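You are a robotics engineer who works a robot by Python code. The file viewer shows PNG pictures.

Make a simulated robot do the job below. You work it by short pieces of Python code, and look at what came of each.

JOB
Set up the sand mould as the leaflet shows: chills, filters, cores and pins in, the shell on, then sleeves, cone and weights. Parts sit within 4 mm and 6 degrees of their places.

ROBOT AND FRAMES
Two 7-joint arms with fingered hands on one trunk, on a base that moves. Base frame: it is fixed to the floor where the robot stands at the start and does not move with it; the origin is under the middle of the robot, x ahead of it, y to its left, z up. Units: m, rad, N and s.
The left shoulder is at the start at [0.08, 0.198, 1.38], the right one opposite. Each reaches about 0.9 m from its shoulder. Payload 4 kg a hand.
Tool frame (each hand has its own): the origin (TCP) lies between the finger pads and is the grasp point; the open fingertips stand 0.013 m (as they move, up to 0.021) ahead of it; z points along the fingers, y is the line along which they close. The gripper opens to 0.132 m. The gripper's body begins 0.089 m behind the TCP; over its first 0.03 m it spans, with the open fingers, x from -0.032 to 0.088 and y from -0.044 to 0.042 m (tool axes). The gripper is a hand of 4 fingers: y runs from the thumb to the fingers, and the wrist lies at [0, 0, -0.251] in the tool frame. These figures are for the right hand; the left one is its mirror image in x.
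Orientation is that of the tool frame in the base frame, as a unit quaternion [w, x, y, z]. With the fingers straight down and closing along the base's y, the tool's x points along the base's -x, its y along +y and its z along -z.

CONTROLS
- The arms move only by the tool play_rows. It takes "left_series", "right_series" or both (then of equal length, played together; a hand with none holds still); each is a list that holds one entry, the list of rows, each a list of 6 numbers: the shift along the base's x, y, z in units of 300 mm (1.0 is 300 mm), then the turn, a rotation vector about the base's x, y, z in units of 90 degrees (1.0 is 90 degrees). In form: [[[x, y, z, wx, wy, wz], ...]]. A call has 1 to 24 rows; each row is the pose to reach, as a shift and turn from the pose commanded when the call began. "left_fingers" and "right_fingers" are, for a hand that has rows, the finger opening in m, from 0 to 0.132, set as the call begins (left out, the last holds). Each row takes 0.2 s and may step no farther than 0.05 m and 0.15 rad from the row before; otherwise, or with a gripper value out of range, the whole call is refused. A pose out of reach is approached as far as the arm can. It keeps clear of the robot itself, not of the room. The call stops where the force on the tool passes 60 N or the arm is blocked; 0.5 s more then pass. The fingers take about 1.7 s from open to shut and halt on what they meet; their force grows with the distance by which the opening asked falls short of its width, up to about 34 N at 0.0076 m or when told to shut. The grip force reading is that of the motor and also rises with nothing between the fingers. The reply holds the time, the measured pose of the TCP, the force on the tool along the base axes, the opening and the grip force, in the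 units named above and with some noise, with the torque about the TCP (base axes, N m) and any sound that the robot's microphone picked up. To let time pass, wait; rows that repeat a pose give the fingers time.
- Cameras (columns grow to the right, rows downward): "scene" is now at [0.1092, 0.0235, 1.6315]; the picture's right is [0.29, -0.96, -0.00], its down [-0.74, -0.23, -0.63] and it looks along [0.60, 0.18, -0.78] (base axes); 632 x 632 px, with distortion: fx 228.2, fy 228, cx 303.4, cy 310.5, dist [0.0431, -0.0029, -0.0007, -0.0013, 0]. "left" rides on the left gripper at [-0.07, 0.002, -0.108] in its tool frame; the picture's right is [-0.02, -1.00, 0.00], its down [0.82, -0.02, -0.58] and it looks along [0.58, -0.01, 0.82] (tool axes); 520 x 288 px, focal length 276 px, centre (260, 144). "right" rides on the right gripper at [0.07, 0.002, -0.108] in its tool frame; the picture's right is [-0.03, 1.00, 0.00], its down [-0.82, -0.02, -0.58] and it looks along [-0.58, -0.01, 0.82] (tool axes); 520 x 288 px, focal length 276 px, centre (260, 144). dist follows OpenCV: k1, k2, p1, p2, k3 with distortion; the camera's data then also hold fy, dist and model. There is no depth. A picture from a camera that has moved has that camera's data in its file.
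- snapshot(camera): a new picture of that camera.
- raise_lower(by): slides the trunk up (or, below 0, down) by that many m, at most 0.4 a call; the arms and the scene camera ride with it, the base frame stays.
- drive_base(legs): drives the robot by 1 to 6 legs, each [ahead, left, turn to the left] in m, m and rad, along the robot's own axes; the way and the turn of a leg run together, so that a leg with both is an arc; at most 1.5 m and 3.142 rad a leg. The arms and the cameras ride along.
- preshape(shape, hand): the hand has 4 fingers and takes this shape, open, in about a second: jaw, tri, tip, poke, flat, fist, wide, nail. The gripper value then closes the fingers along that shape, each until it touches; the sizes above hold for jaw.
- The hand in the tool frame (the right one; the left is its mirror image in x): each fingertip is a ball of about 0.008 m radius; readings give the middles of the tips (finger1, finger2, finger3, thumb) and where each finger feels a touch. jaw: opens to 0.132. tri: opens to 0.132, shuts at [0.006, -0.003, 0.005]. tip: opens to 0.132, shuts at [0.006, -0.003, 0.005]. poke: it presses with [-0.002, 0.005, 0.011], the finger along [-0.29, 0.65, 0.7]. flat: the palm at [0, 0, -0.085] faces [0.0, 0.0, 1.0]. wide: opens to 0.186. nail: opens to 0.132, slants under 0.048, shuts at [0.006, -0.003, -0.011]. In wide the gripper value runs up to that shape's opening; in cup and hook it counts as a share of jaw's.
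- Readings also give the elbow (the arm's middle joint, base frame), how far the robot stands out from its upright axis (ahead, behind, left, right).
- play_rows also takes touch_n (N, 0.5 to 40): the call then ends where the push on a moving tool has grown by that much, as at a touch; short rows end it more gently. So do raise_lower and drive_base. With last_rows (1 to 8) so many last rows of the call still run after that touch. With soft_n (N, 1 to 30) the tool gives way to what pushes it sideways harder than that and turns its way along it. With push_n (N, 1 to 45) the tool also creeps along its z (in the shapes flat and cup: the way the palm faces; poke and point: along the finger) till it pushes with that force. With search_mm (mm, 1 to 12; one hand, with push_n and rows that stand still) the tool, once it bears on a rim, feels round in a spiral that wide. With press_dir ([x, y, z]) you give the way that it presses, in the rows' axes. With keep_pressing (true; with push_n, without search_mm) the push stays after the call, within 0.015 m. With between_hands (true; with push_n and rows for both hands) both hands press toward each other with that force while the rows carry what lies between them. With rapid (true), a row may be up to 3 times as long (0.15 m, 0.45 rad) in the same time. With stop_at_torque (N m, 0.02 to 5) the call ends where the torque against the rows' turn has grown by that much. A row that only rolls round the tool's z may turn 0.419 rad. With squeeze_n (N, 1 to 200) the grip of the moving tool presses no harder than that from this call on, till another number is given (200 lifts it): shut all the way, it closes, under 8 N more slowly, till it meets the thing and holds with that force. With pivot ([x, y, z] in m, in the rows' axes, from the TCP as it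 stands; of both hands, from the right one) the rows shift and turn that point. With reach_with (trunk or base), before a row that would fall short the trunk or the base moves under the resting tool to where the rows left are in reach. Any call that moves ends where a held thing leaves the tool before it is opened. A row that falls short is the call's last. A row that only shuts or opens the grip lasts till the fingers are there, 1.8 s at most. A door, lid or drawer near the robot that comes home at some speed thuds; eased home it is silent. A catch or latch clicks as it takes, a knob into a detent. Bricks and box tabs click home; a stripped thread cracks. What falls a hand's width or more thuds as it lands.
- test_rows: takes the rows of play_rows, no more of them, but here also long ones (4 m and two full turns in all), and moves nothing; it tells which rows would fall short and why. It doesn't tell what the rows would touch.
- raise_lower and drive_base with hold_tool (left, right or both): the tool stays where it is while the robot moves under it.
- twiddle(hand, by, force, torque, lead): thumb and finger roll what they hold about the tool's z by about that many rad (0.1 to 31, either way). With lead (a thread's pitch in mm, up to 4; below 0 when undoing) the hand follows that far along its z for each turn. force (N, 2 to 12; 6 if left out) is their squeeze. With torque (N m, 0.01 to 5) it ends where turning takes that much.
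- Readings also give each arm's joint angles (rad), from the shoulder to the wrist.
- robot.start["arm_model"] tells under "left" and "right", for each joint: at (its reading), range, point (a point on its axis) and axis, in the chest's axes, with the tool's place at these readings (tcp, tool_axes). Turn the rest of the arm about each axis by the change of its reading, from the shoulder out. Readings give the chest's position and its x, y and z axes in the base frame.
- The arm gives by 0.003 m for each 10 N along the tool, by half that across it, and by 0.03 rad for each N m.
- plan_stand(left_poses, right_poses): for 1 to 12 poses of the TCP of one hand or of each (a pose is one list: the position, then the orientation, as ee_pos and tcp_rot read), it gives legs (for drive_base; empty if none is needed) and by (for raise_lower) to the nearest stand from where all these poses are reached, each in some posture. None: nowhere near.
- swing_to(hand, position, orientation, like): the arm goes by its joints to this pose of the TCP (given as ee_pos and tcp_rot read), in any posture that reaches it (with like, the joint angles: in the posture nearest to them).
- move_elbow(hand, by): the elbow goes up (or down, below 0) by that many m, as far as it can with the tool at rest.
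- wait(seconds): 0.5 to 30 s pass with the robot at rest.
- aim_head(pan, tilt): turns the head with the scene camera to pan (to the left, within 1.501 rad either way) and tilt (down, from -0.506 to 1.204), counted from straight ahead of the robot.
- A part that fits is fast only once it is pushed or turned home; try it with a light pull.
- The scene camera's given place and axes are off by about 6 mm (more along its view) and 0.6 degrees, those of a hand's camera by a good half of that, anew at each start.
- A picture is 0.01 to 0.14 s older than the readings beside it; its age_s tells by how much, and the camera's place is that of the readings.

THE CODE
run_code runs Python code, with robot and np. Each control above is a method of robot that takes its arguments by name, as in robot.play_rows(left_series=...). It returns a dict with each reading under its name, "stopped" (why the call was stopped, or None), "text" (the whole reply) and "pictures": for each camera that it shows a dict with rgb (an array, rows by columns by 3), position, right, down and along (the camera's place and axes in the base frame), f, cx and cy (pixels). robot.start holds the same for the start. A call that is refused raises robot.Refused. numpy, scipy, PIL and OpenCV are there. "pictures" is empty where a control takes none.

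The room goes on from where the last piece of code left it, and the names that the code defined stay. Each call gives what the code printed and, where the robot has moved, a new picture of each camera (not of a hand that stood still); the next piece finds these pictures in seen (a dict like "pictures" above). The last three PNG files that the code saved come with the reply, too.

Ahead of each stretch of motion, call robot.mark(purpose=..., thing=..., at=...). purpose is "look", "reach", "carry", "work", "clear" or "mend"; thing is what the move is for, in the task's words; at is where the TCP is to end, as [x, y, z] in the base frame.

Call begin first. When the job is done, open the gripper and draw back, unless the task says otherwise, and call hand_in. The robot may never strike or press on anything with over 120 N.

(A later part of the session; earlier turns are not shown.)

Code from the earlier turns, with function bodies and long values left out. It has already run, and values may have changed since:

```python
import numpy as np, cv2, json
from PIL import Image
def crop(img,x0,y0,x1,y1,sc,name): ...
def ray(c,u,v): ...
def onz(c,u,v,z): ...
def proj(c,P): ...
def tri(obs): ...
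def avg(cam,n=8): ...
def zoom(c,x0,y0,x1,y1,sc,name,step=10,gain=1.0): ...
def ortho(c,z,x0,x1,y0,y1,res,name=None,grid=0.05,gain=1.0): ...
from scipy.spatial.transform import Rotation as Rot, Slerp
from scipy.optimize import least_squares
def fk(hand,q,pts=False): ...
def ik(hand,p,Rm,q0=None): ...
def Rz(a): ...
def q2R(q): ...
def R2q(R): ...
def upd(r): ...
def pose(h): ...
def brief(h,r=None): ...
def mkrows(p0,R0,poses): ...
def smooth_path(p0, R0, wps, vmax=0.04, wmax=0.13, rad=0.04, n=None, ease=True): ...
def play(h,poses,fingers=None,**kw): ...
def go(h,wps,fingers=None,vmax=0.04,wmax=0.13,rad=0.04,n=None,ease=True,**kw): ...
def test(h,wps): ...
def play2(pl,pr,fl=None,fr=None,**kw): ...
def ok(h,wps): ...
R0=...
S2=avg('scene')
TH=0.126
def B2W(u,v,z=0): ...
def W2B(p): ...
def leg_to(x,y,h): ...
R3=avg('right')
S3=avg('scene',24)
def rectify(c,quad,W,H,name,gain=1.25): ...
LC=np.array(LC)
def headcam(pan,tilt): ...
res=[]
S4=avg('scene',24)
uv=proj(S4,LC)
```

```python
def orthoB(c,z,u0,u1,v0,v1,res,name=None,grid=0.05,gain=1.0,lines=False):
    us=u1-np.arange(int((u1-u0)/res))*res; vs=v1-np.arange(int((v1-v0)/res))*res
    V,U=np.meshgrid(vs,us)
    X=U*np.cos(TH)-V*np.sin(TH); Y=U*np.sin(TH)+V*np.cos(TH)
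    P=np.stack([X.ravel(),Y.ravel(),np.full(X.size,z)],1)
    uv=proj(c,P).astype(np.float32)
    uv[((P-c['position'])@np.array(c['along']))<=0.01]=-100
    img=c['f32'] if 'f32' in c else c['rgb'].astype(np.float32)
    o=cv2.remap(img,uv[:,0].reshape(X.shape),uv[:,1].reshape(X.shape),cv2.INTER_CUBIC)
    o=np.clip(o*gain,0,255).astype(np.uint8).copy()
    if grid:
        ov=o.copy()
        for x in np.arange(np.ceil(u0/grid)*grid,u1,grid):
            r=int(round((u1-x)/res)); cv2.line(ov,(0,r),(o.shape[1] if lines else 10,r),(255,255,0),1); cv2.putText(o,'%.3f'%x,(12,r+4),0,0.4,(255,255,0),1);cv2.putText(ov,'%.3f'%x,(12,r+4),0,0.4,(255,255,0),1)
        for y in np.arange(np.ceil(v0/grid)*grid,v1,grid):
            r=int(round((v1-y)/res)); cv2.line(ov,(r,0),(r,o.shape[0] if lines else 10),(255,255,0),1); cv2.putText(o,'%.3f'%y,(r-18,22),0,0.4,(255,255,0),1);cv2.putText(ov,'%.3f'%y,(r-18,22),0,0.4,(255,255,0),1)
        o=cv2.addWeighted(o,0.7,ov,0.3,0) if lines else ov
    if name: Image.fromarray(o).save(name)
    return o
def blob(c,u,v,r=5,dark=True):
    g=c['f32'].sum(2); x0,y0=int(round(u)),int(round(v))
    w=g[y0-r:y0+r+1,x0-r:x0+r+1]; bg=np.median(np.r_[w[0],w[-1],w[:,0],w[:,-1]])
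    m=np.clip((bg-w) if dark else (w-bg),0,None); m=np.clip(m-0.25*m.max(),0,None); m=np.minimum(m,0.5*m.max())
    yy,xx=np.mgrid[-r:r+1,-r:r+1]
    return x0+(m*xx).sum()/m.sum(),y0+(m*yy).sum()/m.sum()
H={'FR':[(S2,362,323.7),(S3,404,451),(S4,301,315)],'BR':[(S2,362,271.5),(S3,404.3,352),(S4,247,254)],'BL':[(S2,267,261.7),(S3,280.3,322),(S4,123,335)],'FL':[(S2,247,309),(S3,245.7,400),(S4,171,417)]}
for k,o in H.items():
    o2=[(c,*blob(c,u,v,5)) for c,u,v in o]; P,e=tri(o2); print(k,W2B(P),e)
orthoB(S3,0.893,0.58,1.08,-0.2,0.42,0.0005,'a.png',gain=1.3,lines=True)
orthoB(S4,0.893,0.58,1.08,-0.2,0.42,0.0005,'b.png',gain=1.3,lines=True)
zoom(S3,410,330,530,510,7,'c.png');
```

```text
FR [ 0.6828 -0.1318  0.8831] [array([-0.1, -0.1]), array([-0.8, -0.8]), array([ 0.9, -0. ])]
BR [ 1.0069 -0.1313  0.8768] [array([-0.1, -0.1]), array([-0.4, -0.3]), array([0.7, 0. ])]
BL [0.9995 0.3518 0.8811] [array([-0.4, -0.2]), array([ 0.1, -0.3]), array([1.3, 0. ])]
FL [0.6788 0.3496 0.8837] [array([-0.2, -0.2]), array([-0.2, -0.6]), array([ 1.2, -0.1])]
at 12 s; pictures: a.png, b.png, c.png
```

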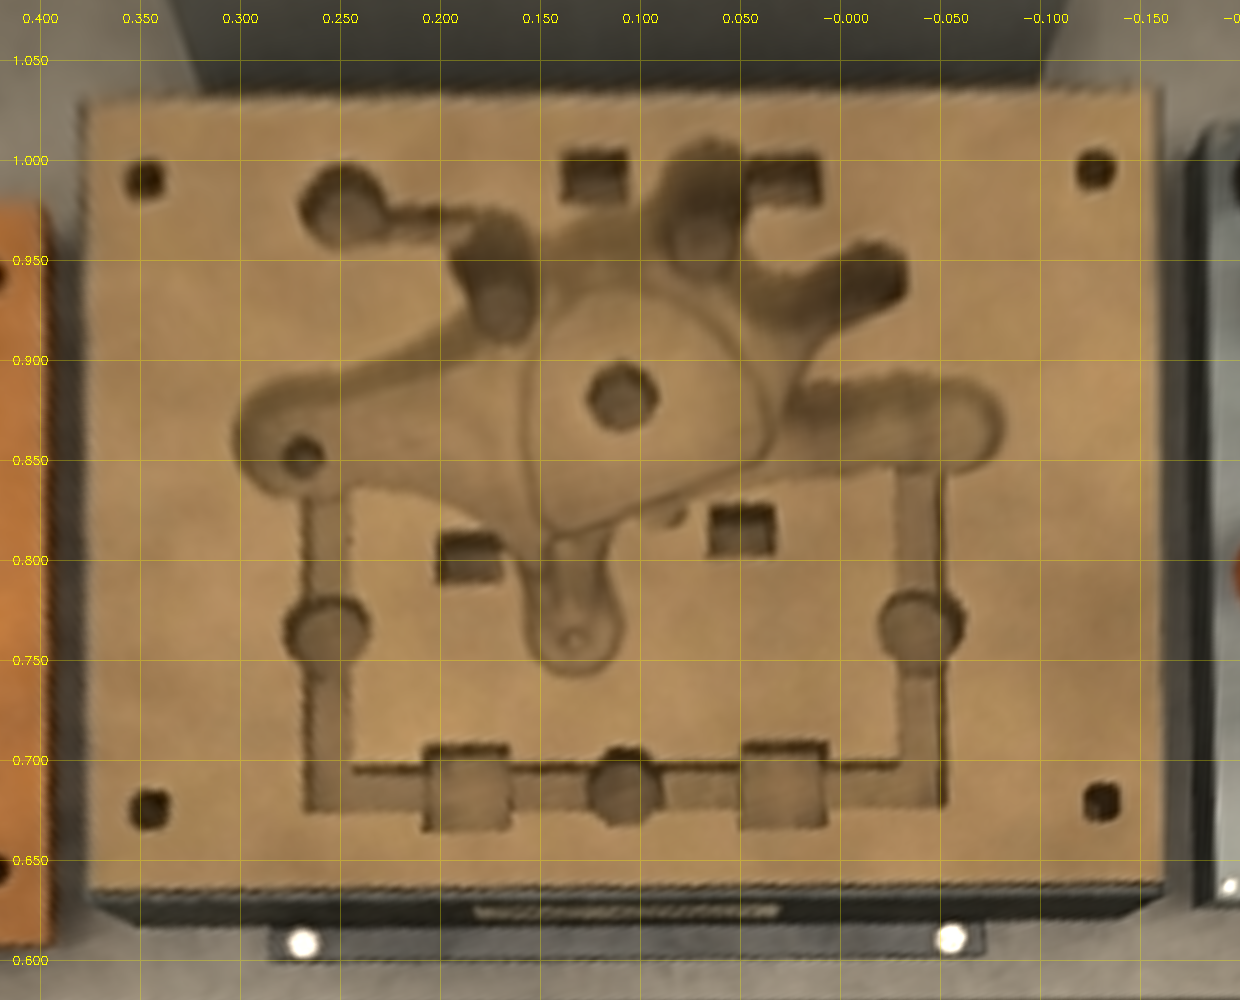

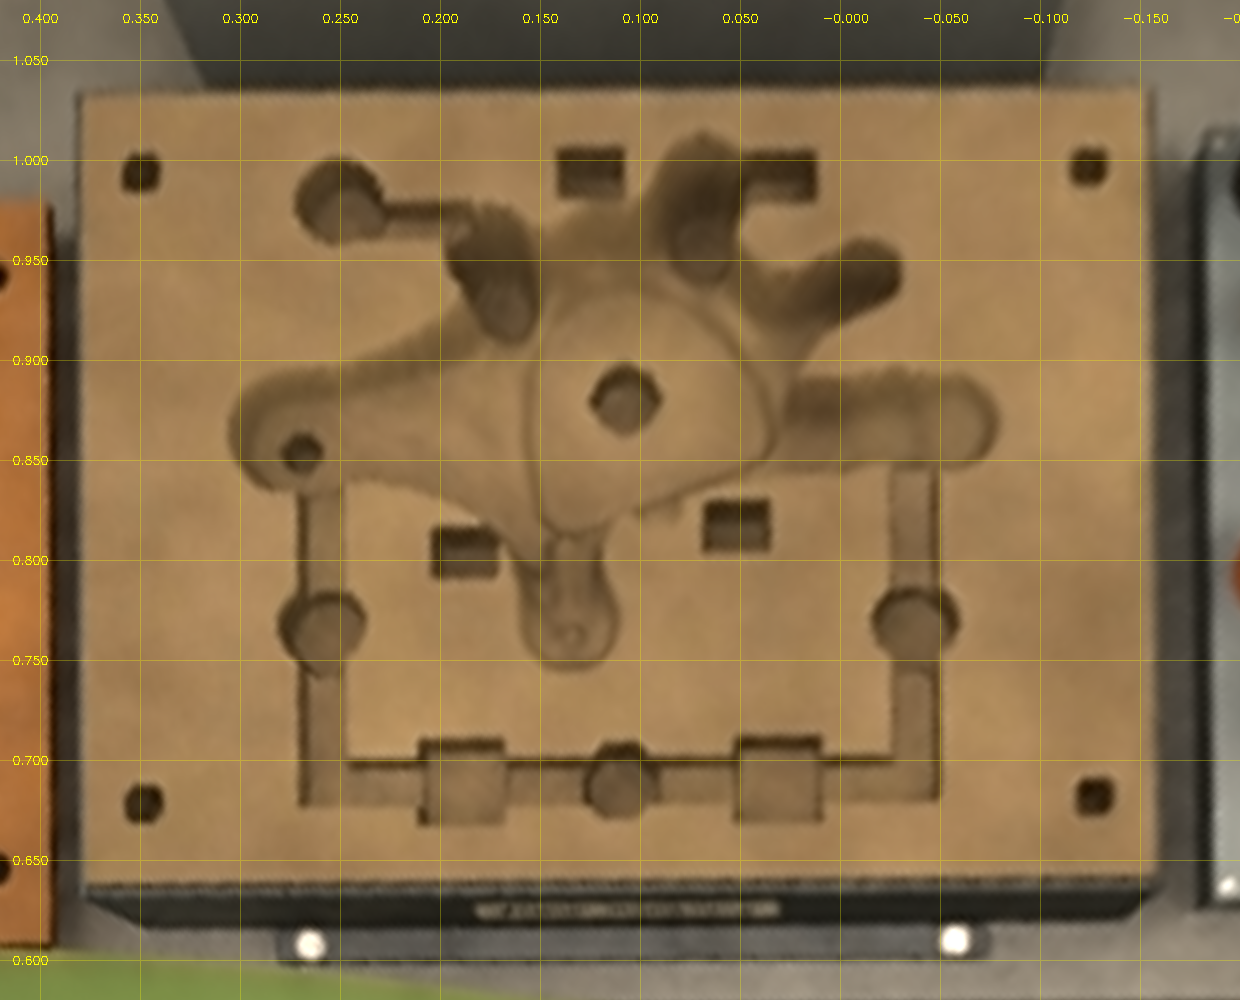

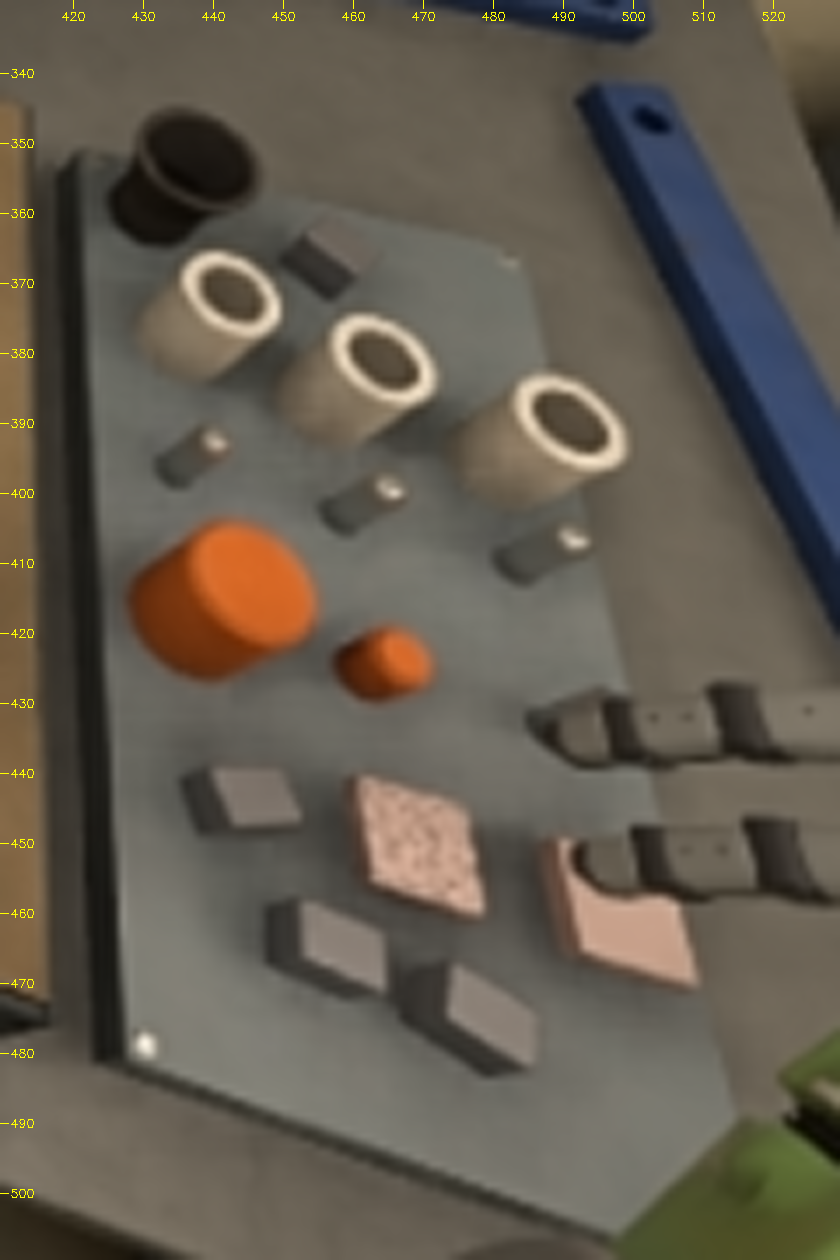

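```python
ps=[robot.snapshot(camera='right')['pictures']['right'] for i in range(10)]
print(np.array([np.r_[p['position'],p['along']] for p in ps]))
def avg(cam,n=12):
    cs=[robot.snapshot(camera=cam)['pictures'][cam] for i in range(n)]
    c=dict(cs[-1]); c['f32']=np.mean([x['rgb'].astype(np.float32) for x in cs],0); c['rgb']=np.clip(c['f32'],0,255).astype(np.uint8)
    c['position']=np.mean([x['position'] for x in cs],0)
    M=np.mean([np.stack([x['right'],x['down'],x['along']],1) for x in cs],0); U,_,Vt=np.linalg.svd(M); M=U@Vt
    c['right'],c['down'],c['along']=M.T; c['cam']=cam
    if cam!='scene': c['tp'],c['tR']=pose(cam)
    return c
R3=avg('right',24); L3=avg('left',24)
M=np.stack([R3['right'],R3['down'],R3['along']],1)
print(R3['tR'].T@(R3['position']-R3['tp']),R3['tR'].T@M)
zoom(R3,0,0,520,288,3,'a.png',step=20,gain=1.8)
zoom(R3,270,0,410,100,9,'b.png',gain=1.3);
```

```text
[[ 0.6999 -0.2723  1.1282  0.5751  0.0579 -0.816 ]
 [ 0.6999 -0.2723  1.1282  0.5751  0.0579 -0.816 ]
 [ 0.6999 -0.2723  1.1282  0.5751  0.0579 -0.816 ]
 [ 0.6999 -0.2723  1.1282  0.5751  0.0579 -0.816 ]
 [ 0.6999 -0.2723  1.1282  0.5751  0.0579 -0.816 ]
 [ 0.6999 -0.2723  1.1282  0.5751  0.0579 -0.816 ]
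 [ 0.6999 -0.2723  1.1282  0.5751  0.0579 -0.816 ]
 [ 0.6999 -0.2723  1.1282  0.5751  0.0579 -0.816 ]
 [ 0.6999 -0.2723  1.1282  0.5751  0.0579 -0.816 ]
 [ 0.6999 -0.2723  1.1282  0.5751  0.0579 -0.816 ]]
[ 0.0698  0.0026 -0.1076] [[-0.0255 -0.8135 -0.581 ]
 [ 0.9997 -0.0202 -0.0155]
 [ 0.0009 -0.5812  0.8137]]
at 12 s; pictures: a.png, b.png
```

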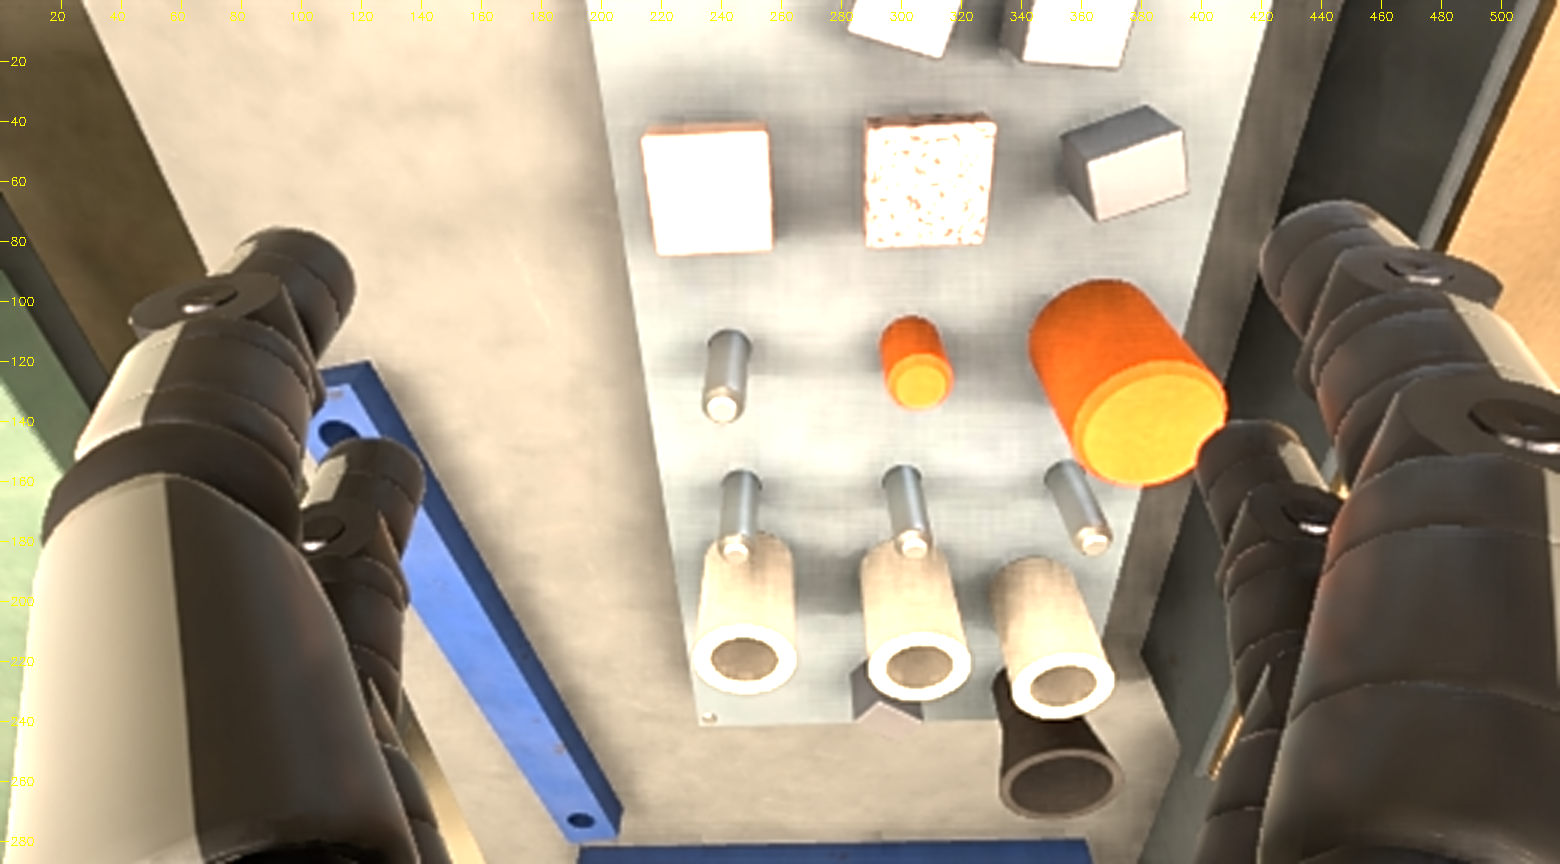

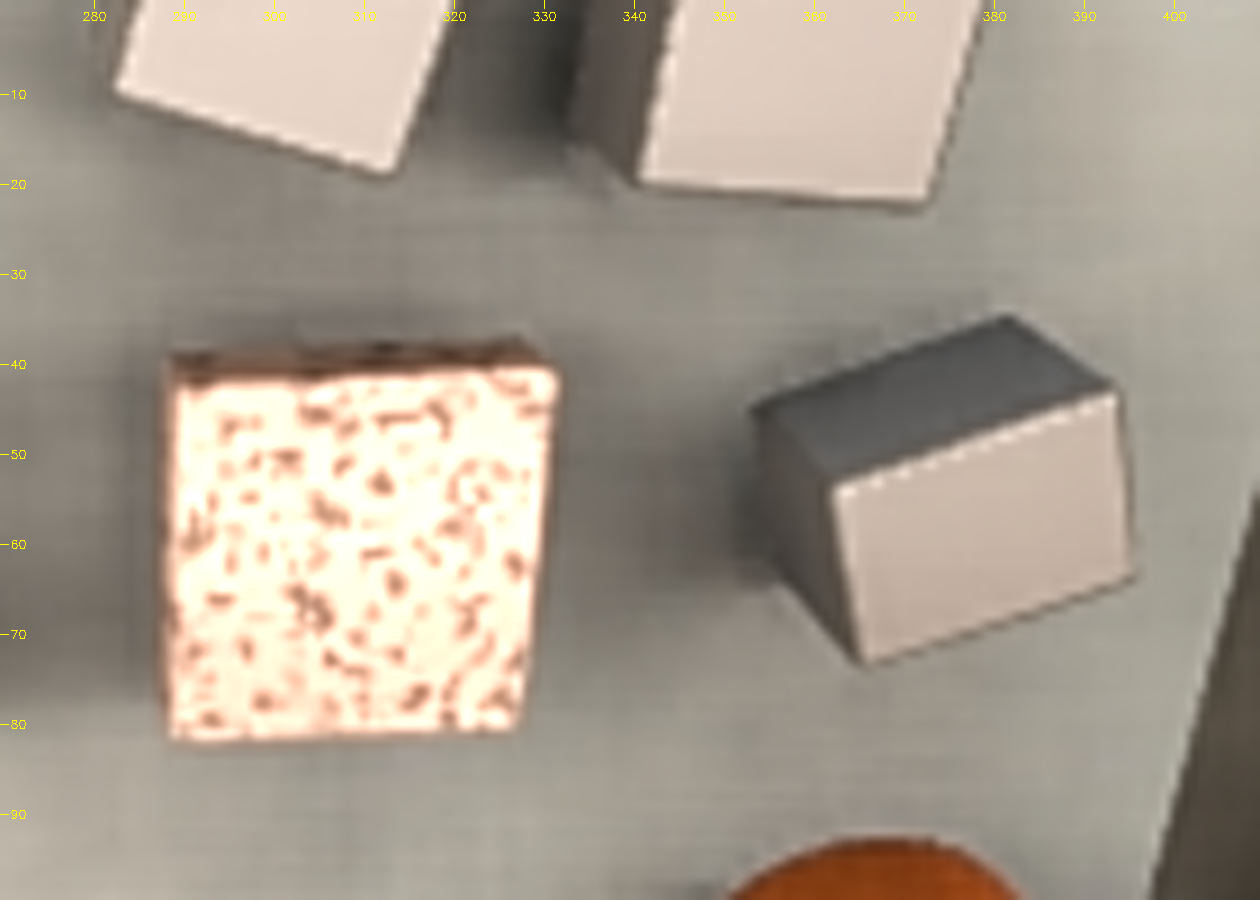

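```python
def overlay(c,box,sc,name,circles=(),pts=(),lines=(),gain=1.3,step=10):
    x0,y0,x1,y1=[int(a) for a in box]; x0=max(x0,0);y0=max(y0,0)
    z=zoom(c,x0,y0,x1,y1,sc,name,step=step,gain=gain)
    f=lambda uv:((np.atleast_2d(uv)-[x0,y0]+0.5)*sc*16).astype(np.int32)
    for P in pts:
        a=f(proj(c,P))[0]; cv2.circle(z,tuple(a),40,(0,255,0),-1,cv2.LINE_AA,4)
    for L in lines:
        cv2.polylines(z,[f(proj(c,np.array(L)))],False,(0,255,255),1,cv2.LINE_AA,4)
    Image.fromarray(z).save(name); return z
def sphere_outline(c,P,r):
    d=P-c['position']; D=np.linalg.norm(d); d/=D; a=np.cross(d,[0.3,0.5,0.1]); a/=np.linalg.norm(a); b=np.cross(d,a)
    t=np.linspace(0,2*np.pi,60); rr=r*np.sqrt(1-r*r/D/D)
    return P-d*r*r/D+rr*(np.outer(np.cos(t),a)+np.outer(np.sin(t),b))
tips=[R3['tp']+R3['tR']@np.array(t) for t in [[0.018,0.074,0.005],[-0.018,0.074,0.005],[-0.018,-0.074,0.005],[0.018,-0.074,0.005]]]
overlay(R3,(40,50,170,190),7,'a.png',lines=[sphere_outline(R3,t,0.008) for t in tips],gain=2)
overlay(R3,(380,50,510,190),7,'b.png',lines=[sphere_outline(R3,t,0.008) for t in tips],gain=2);
```

```text
at 12 s; pictures: a.png, b.png
```

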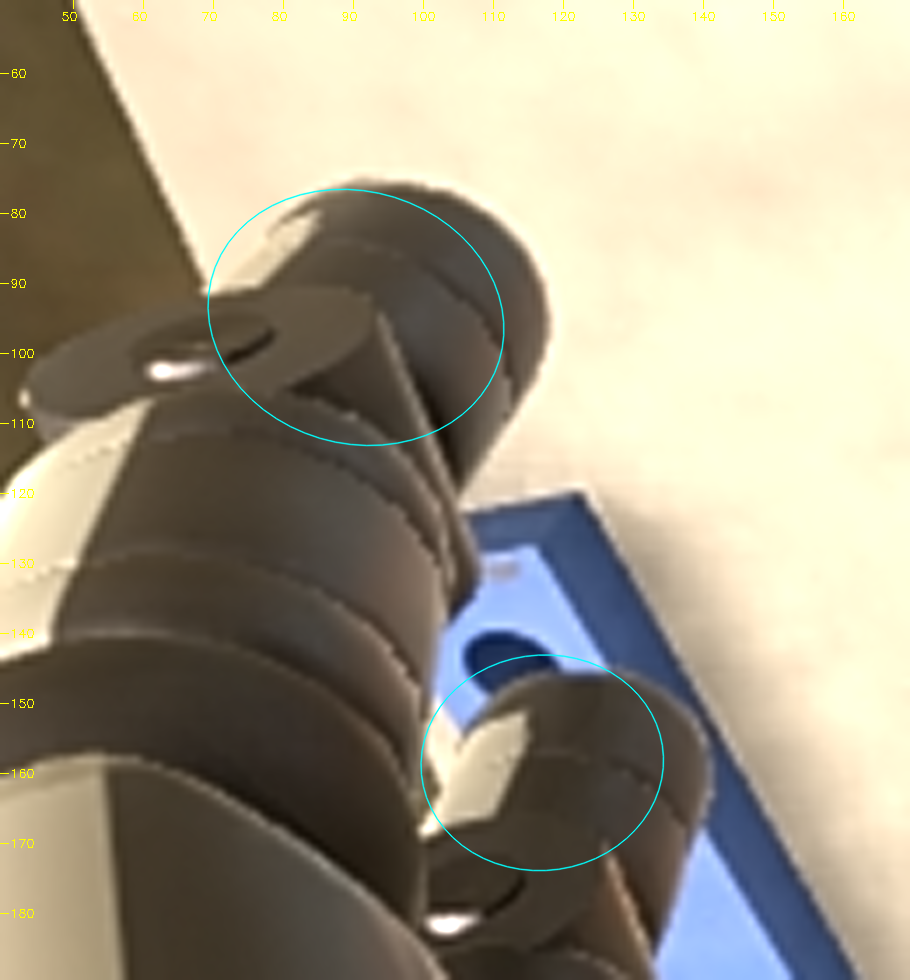

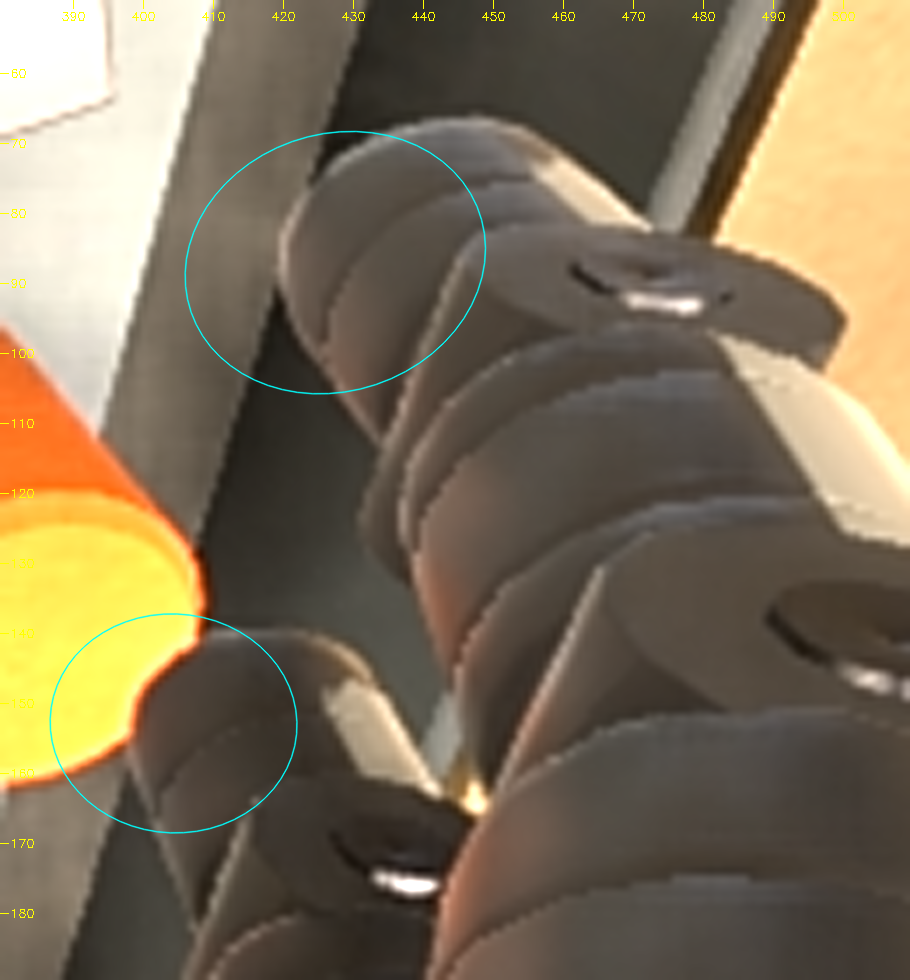

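```python
from scipy.ndimage import map_coordinates, gaussian_filter
def corr(c,x):
    M=np.stack([c['right'],c['down'],c['along']],1); d=dict(c)
    d['position']=np.array(c['position'])+M@x[:3]; M2=M@Rot.from_rotvec(x[3:6]).as_matrix()
    d['right'],d['down'],d['along']=M2.T; return d
def edge_along(c,p,n,L=3,ch=None):
    s=np.linspace(-L,L,int(L*10)+1); pts=np.array(p)[None]+s[:,None]*np.array(n)[None]
    v=np.stack([map_coordinates(c['f32'][...,k],[pts[:,1],pts[:,0]],order=3,mode='nearest') for k in range(3)],1)
    g=np.linalg.norm(np.gradient(v,axis=0),axis=1); i=np.argmax(g[1:-1])+1
    w=np.clip(g-0.6*g[i],0,None)*(np.abs(s-s[i])<1.2)
    return np.array(p)+np.array(n)*(w*s).sum()/w.sum(), g[i]
def arc_pts(c,cen,r,a0,a1,n=12,L=5):
    out=[]
    for a in np.radians(np.linspace(a0,a1,n)):
        nrm=np.array([np.cos(a),-np.sin(a)]); p,g=edge_along(c,np.array(cen)+r*nrm,nrm,L); out.append(p)
    return np.array(out)
TIPS=np.array([[0.018,0.074,0.005],[-0.018,0.074,0.005],[-0.018,-0.074,0.005],[0.018,-0.074,0.005]])
arcsR=[arc_pts(R3,(441,87),21,80,190,L=3),arc_pts(R3,(416,156),17,70,190,L=3),arc_pts(R3,(124,162),17,-10,110,L=3),arc_pts(R3,(97,95),21,-10,110,L=3)]
def tipres(c,x,arcs,r,dz=0,TIPS=TIPS):
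    d=corr(c,x); out=[]
    for t,A in zip(TIPS,arcs):
        P=c['tp']+c['tR']@(t+[0,0,dz])-d['position']; D=np.linalg.norm(P)
        for u,v in A: out.append((np.arccos(ray(d,u,v)@P/D)-np.arcsin(r/D))*276)
    return np.array(out)
for free in (0,1):
    s=least_squares(lambda x:np.r_[tipres(R3,x,arcsR,0.008+x[6]*free,x[7]*free)/0.7,x[:3]/0.003,x[3:6]/0.006,x[6]/0.0005,x[7]/0.001],np.zeros(8),loss='soft_l1')
    print(s.x*1000,np.round(s.fun[:48]*0.7,1))
d=corr(R3,s.x)
overlay(d,(40,50,170,190),7,'a.png',lines=[sphere_outline(d,t,0.008) for t in tips],gain=2)
overlay(d,(380,50,510,190),7,'b.png',lines=[sphere_outline(d,t,0.008) for t in tips],gain=2);
```

```text
[-3.8013  1.1785  2.9384 12.8154 -5.7837  0.5899  0.      0.    ] [ 0.4  0.5  0.3  0.4  0.3  0.6  1.6 -0.4 -0.6 -0.2 -0.   0.3 -0.5 -1.1 -1.2 -0.7  1.3 -0.9 -0.7 -0.2  0.2  0.3  2.  -0.   0.7  0.8  0.7  2.   1.8  1.9 -1.3
 -1.4 -1.1 -1.  -1.   0.3 -0.8 -0.4 -0.3 -0.2  0.   0.1  0.2  0.4  0.2  0.5  0.4  1. ]
[-3.9038  0.504   3.7271 11.7512 -5.1474  0.7937  0.5725 -0.1819] [-0.   0.2  0.3  0.4  0.4  0.8  1.8 -0.3 -0.4 -0.2 -0.1  0.  -0.7 -1.1 -1.1 -0.5  1.6 -0.6 -0.4 -0.1  0.3  0.1  1.6 -0.6  0.   0.3  0.5  2.   2.   2.1 -1.
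 -1.  -0.8 -0.9 -0.9  0.1 -1.1 -0.6 -0.3 -0.1  0.2  0.3  0.3  0.4  0.1  0.3  0.   0.4]
at 12 s; pictures: a.png, b.png
```

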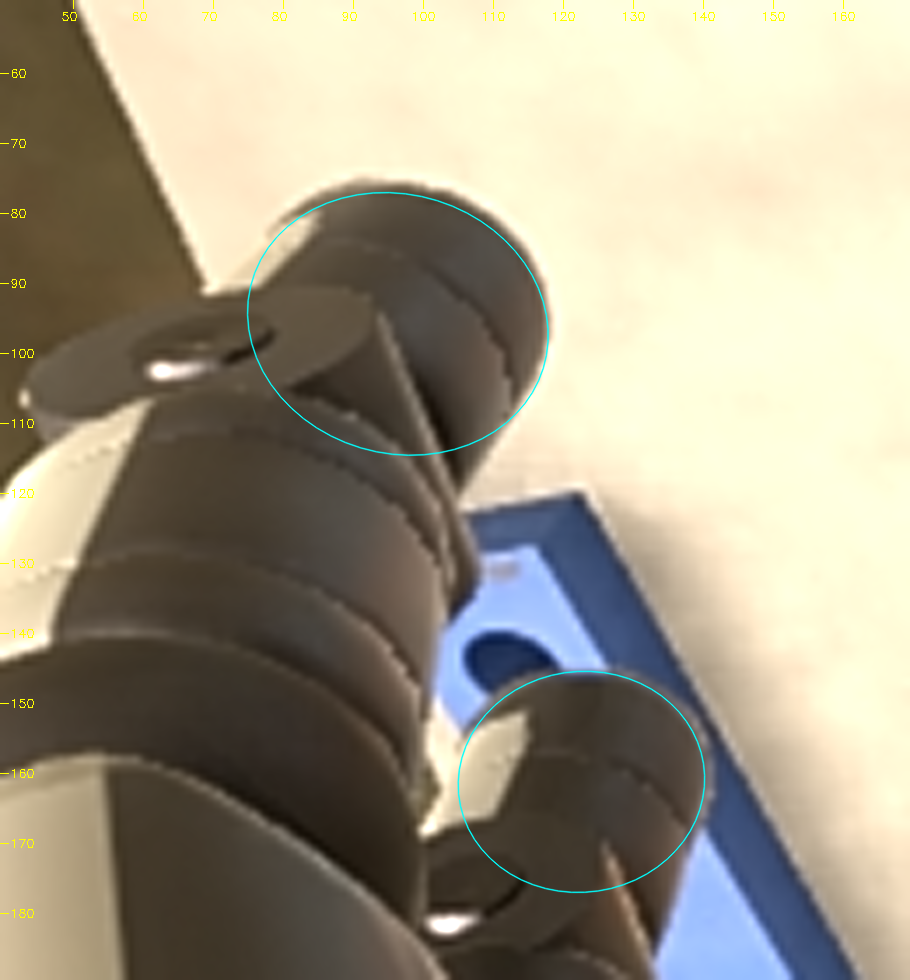

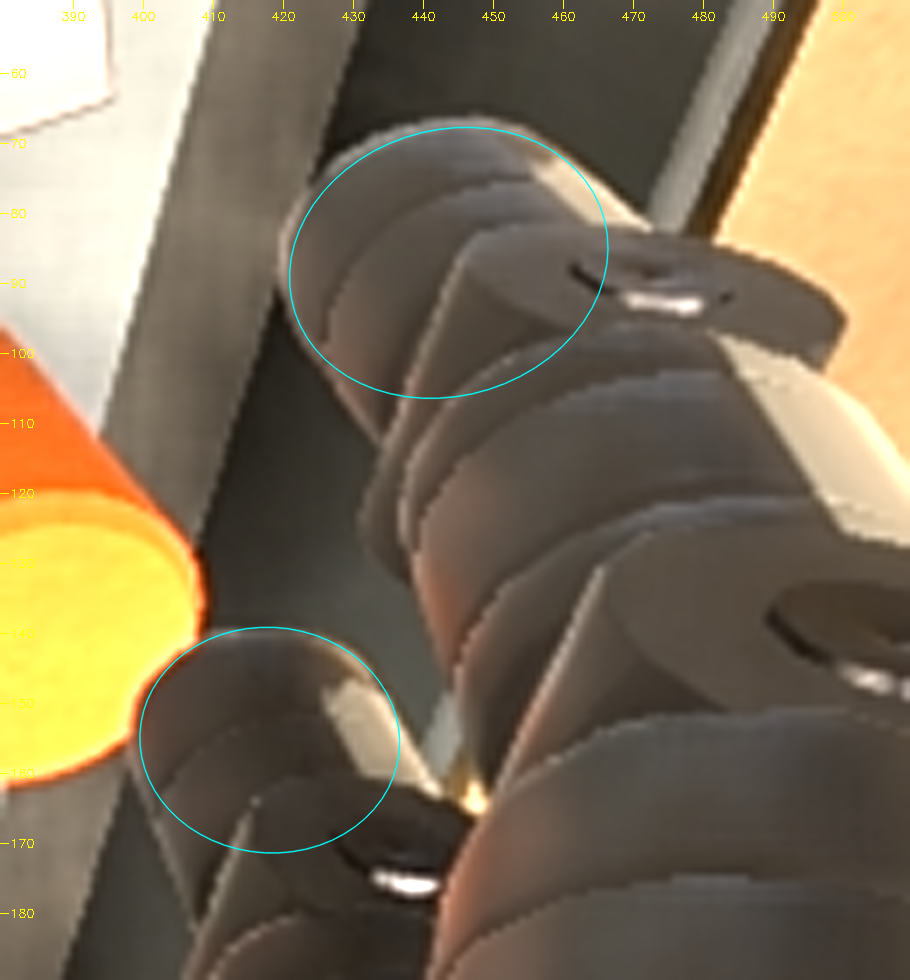

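```python
zoom(R0,200,190,330,288,10,'a.png',gain=1.1)
zoom(S4,250,210,360,320,10,'b.png',gain=1.1)
zoom(S2,370,260,440,355,12,'c.png',gain=1.1);
```

```text
Traceback (most recent call last):
  File "code21", line 2, in <module>
    zoom(R0,200,190,330,288,10,'a.png',gain=1.1)
    ~~~~^^^^^^^^^^^^^^^^^^^^^^^^^^^^^^^^^^^^^^^^
  File "code2", line 38, in zoom
    z=cv2.resize(img[y0:y1,x0:x1].astype(np.float32),None,fx=sc,fy=sc,interpolation=cv2.INTER_CUBIC)
cv2.error: OpenCV(4.12.0) /io/opencv/modules/imgproc/src/resize.cpp:4208: error: (-215:Assertion failed) !ssize.empty() in function 'resize'
at 12 s; pictures: none, as the robot has not moved
```

```python
RS=dict(robot.start['pictures']['right']); RS['f32']=RS['rgb'].astype(np.float32)
zoom(RS,180,180,330,288,9,'a.png',gain=1.1)
zoom(S4,250,210,360,320,10,'b.png',gain=1.1)
zoom(S2,370,260,440,355,12,'c.png',gain=1.1);
```

```text
at 12 s; pictures: a.png, b.png, c.png
```

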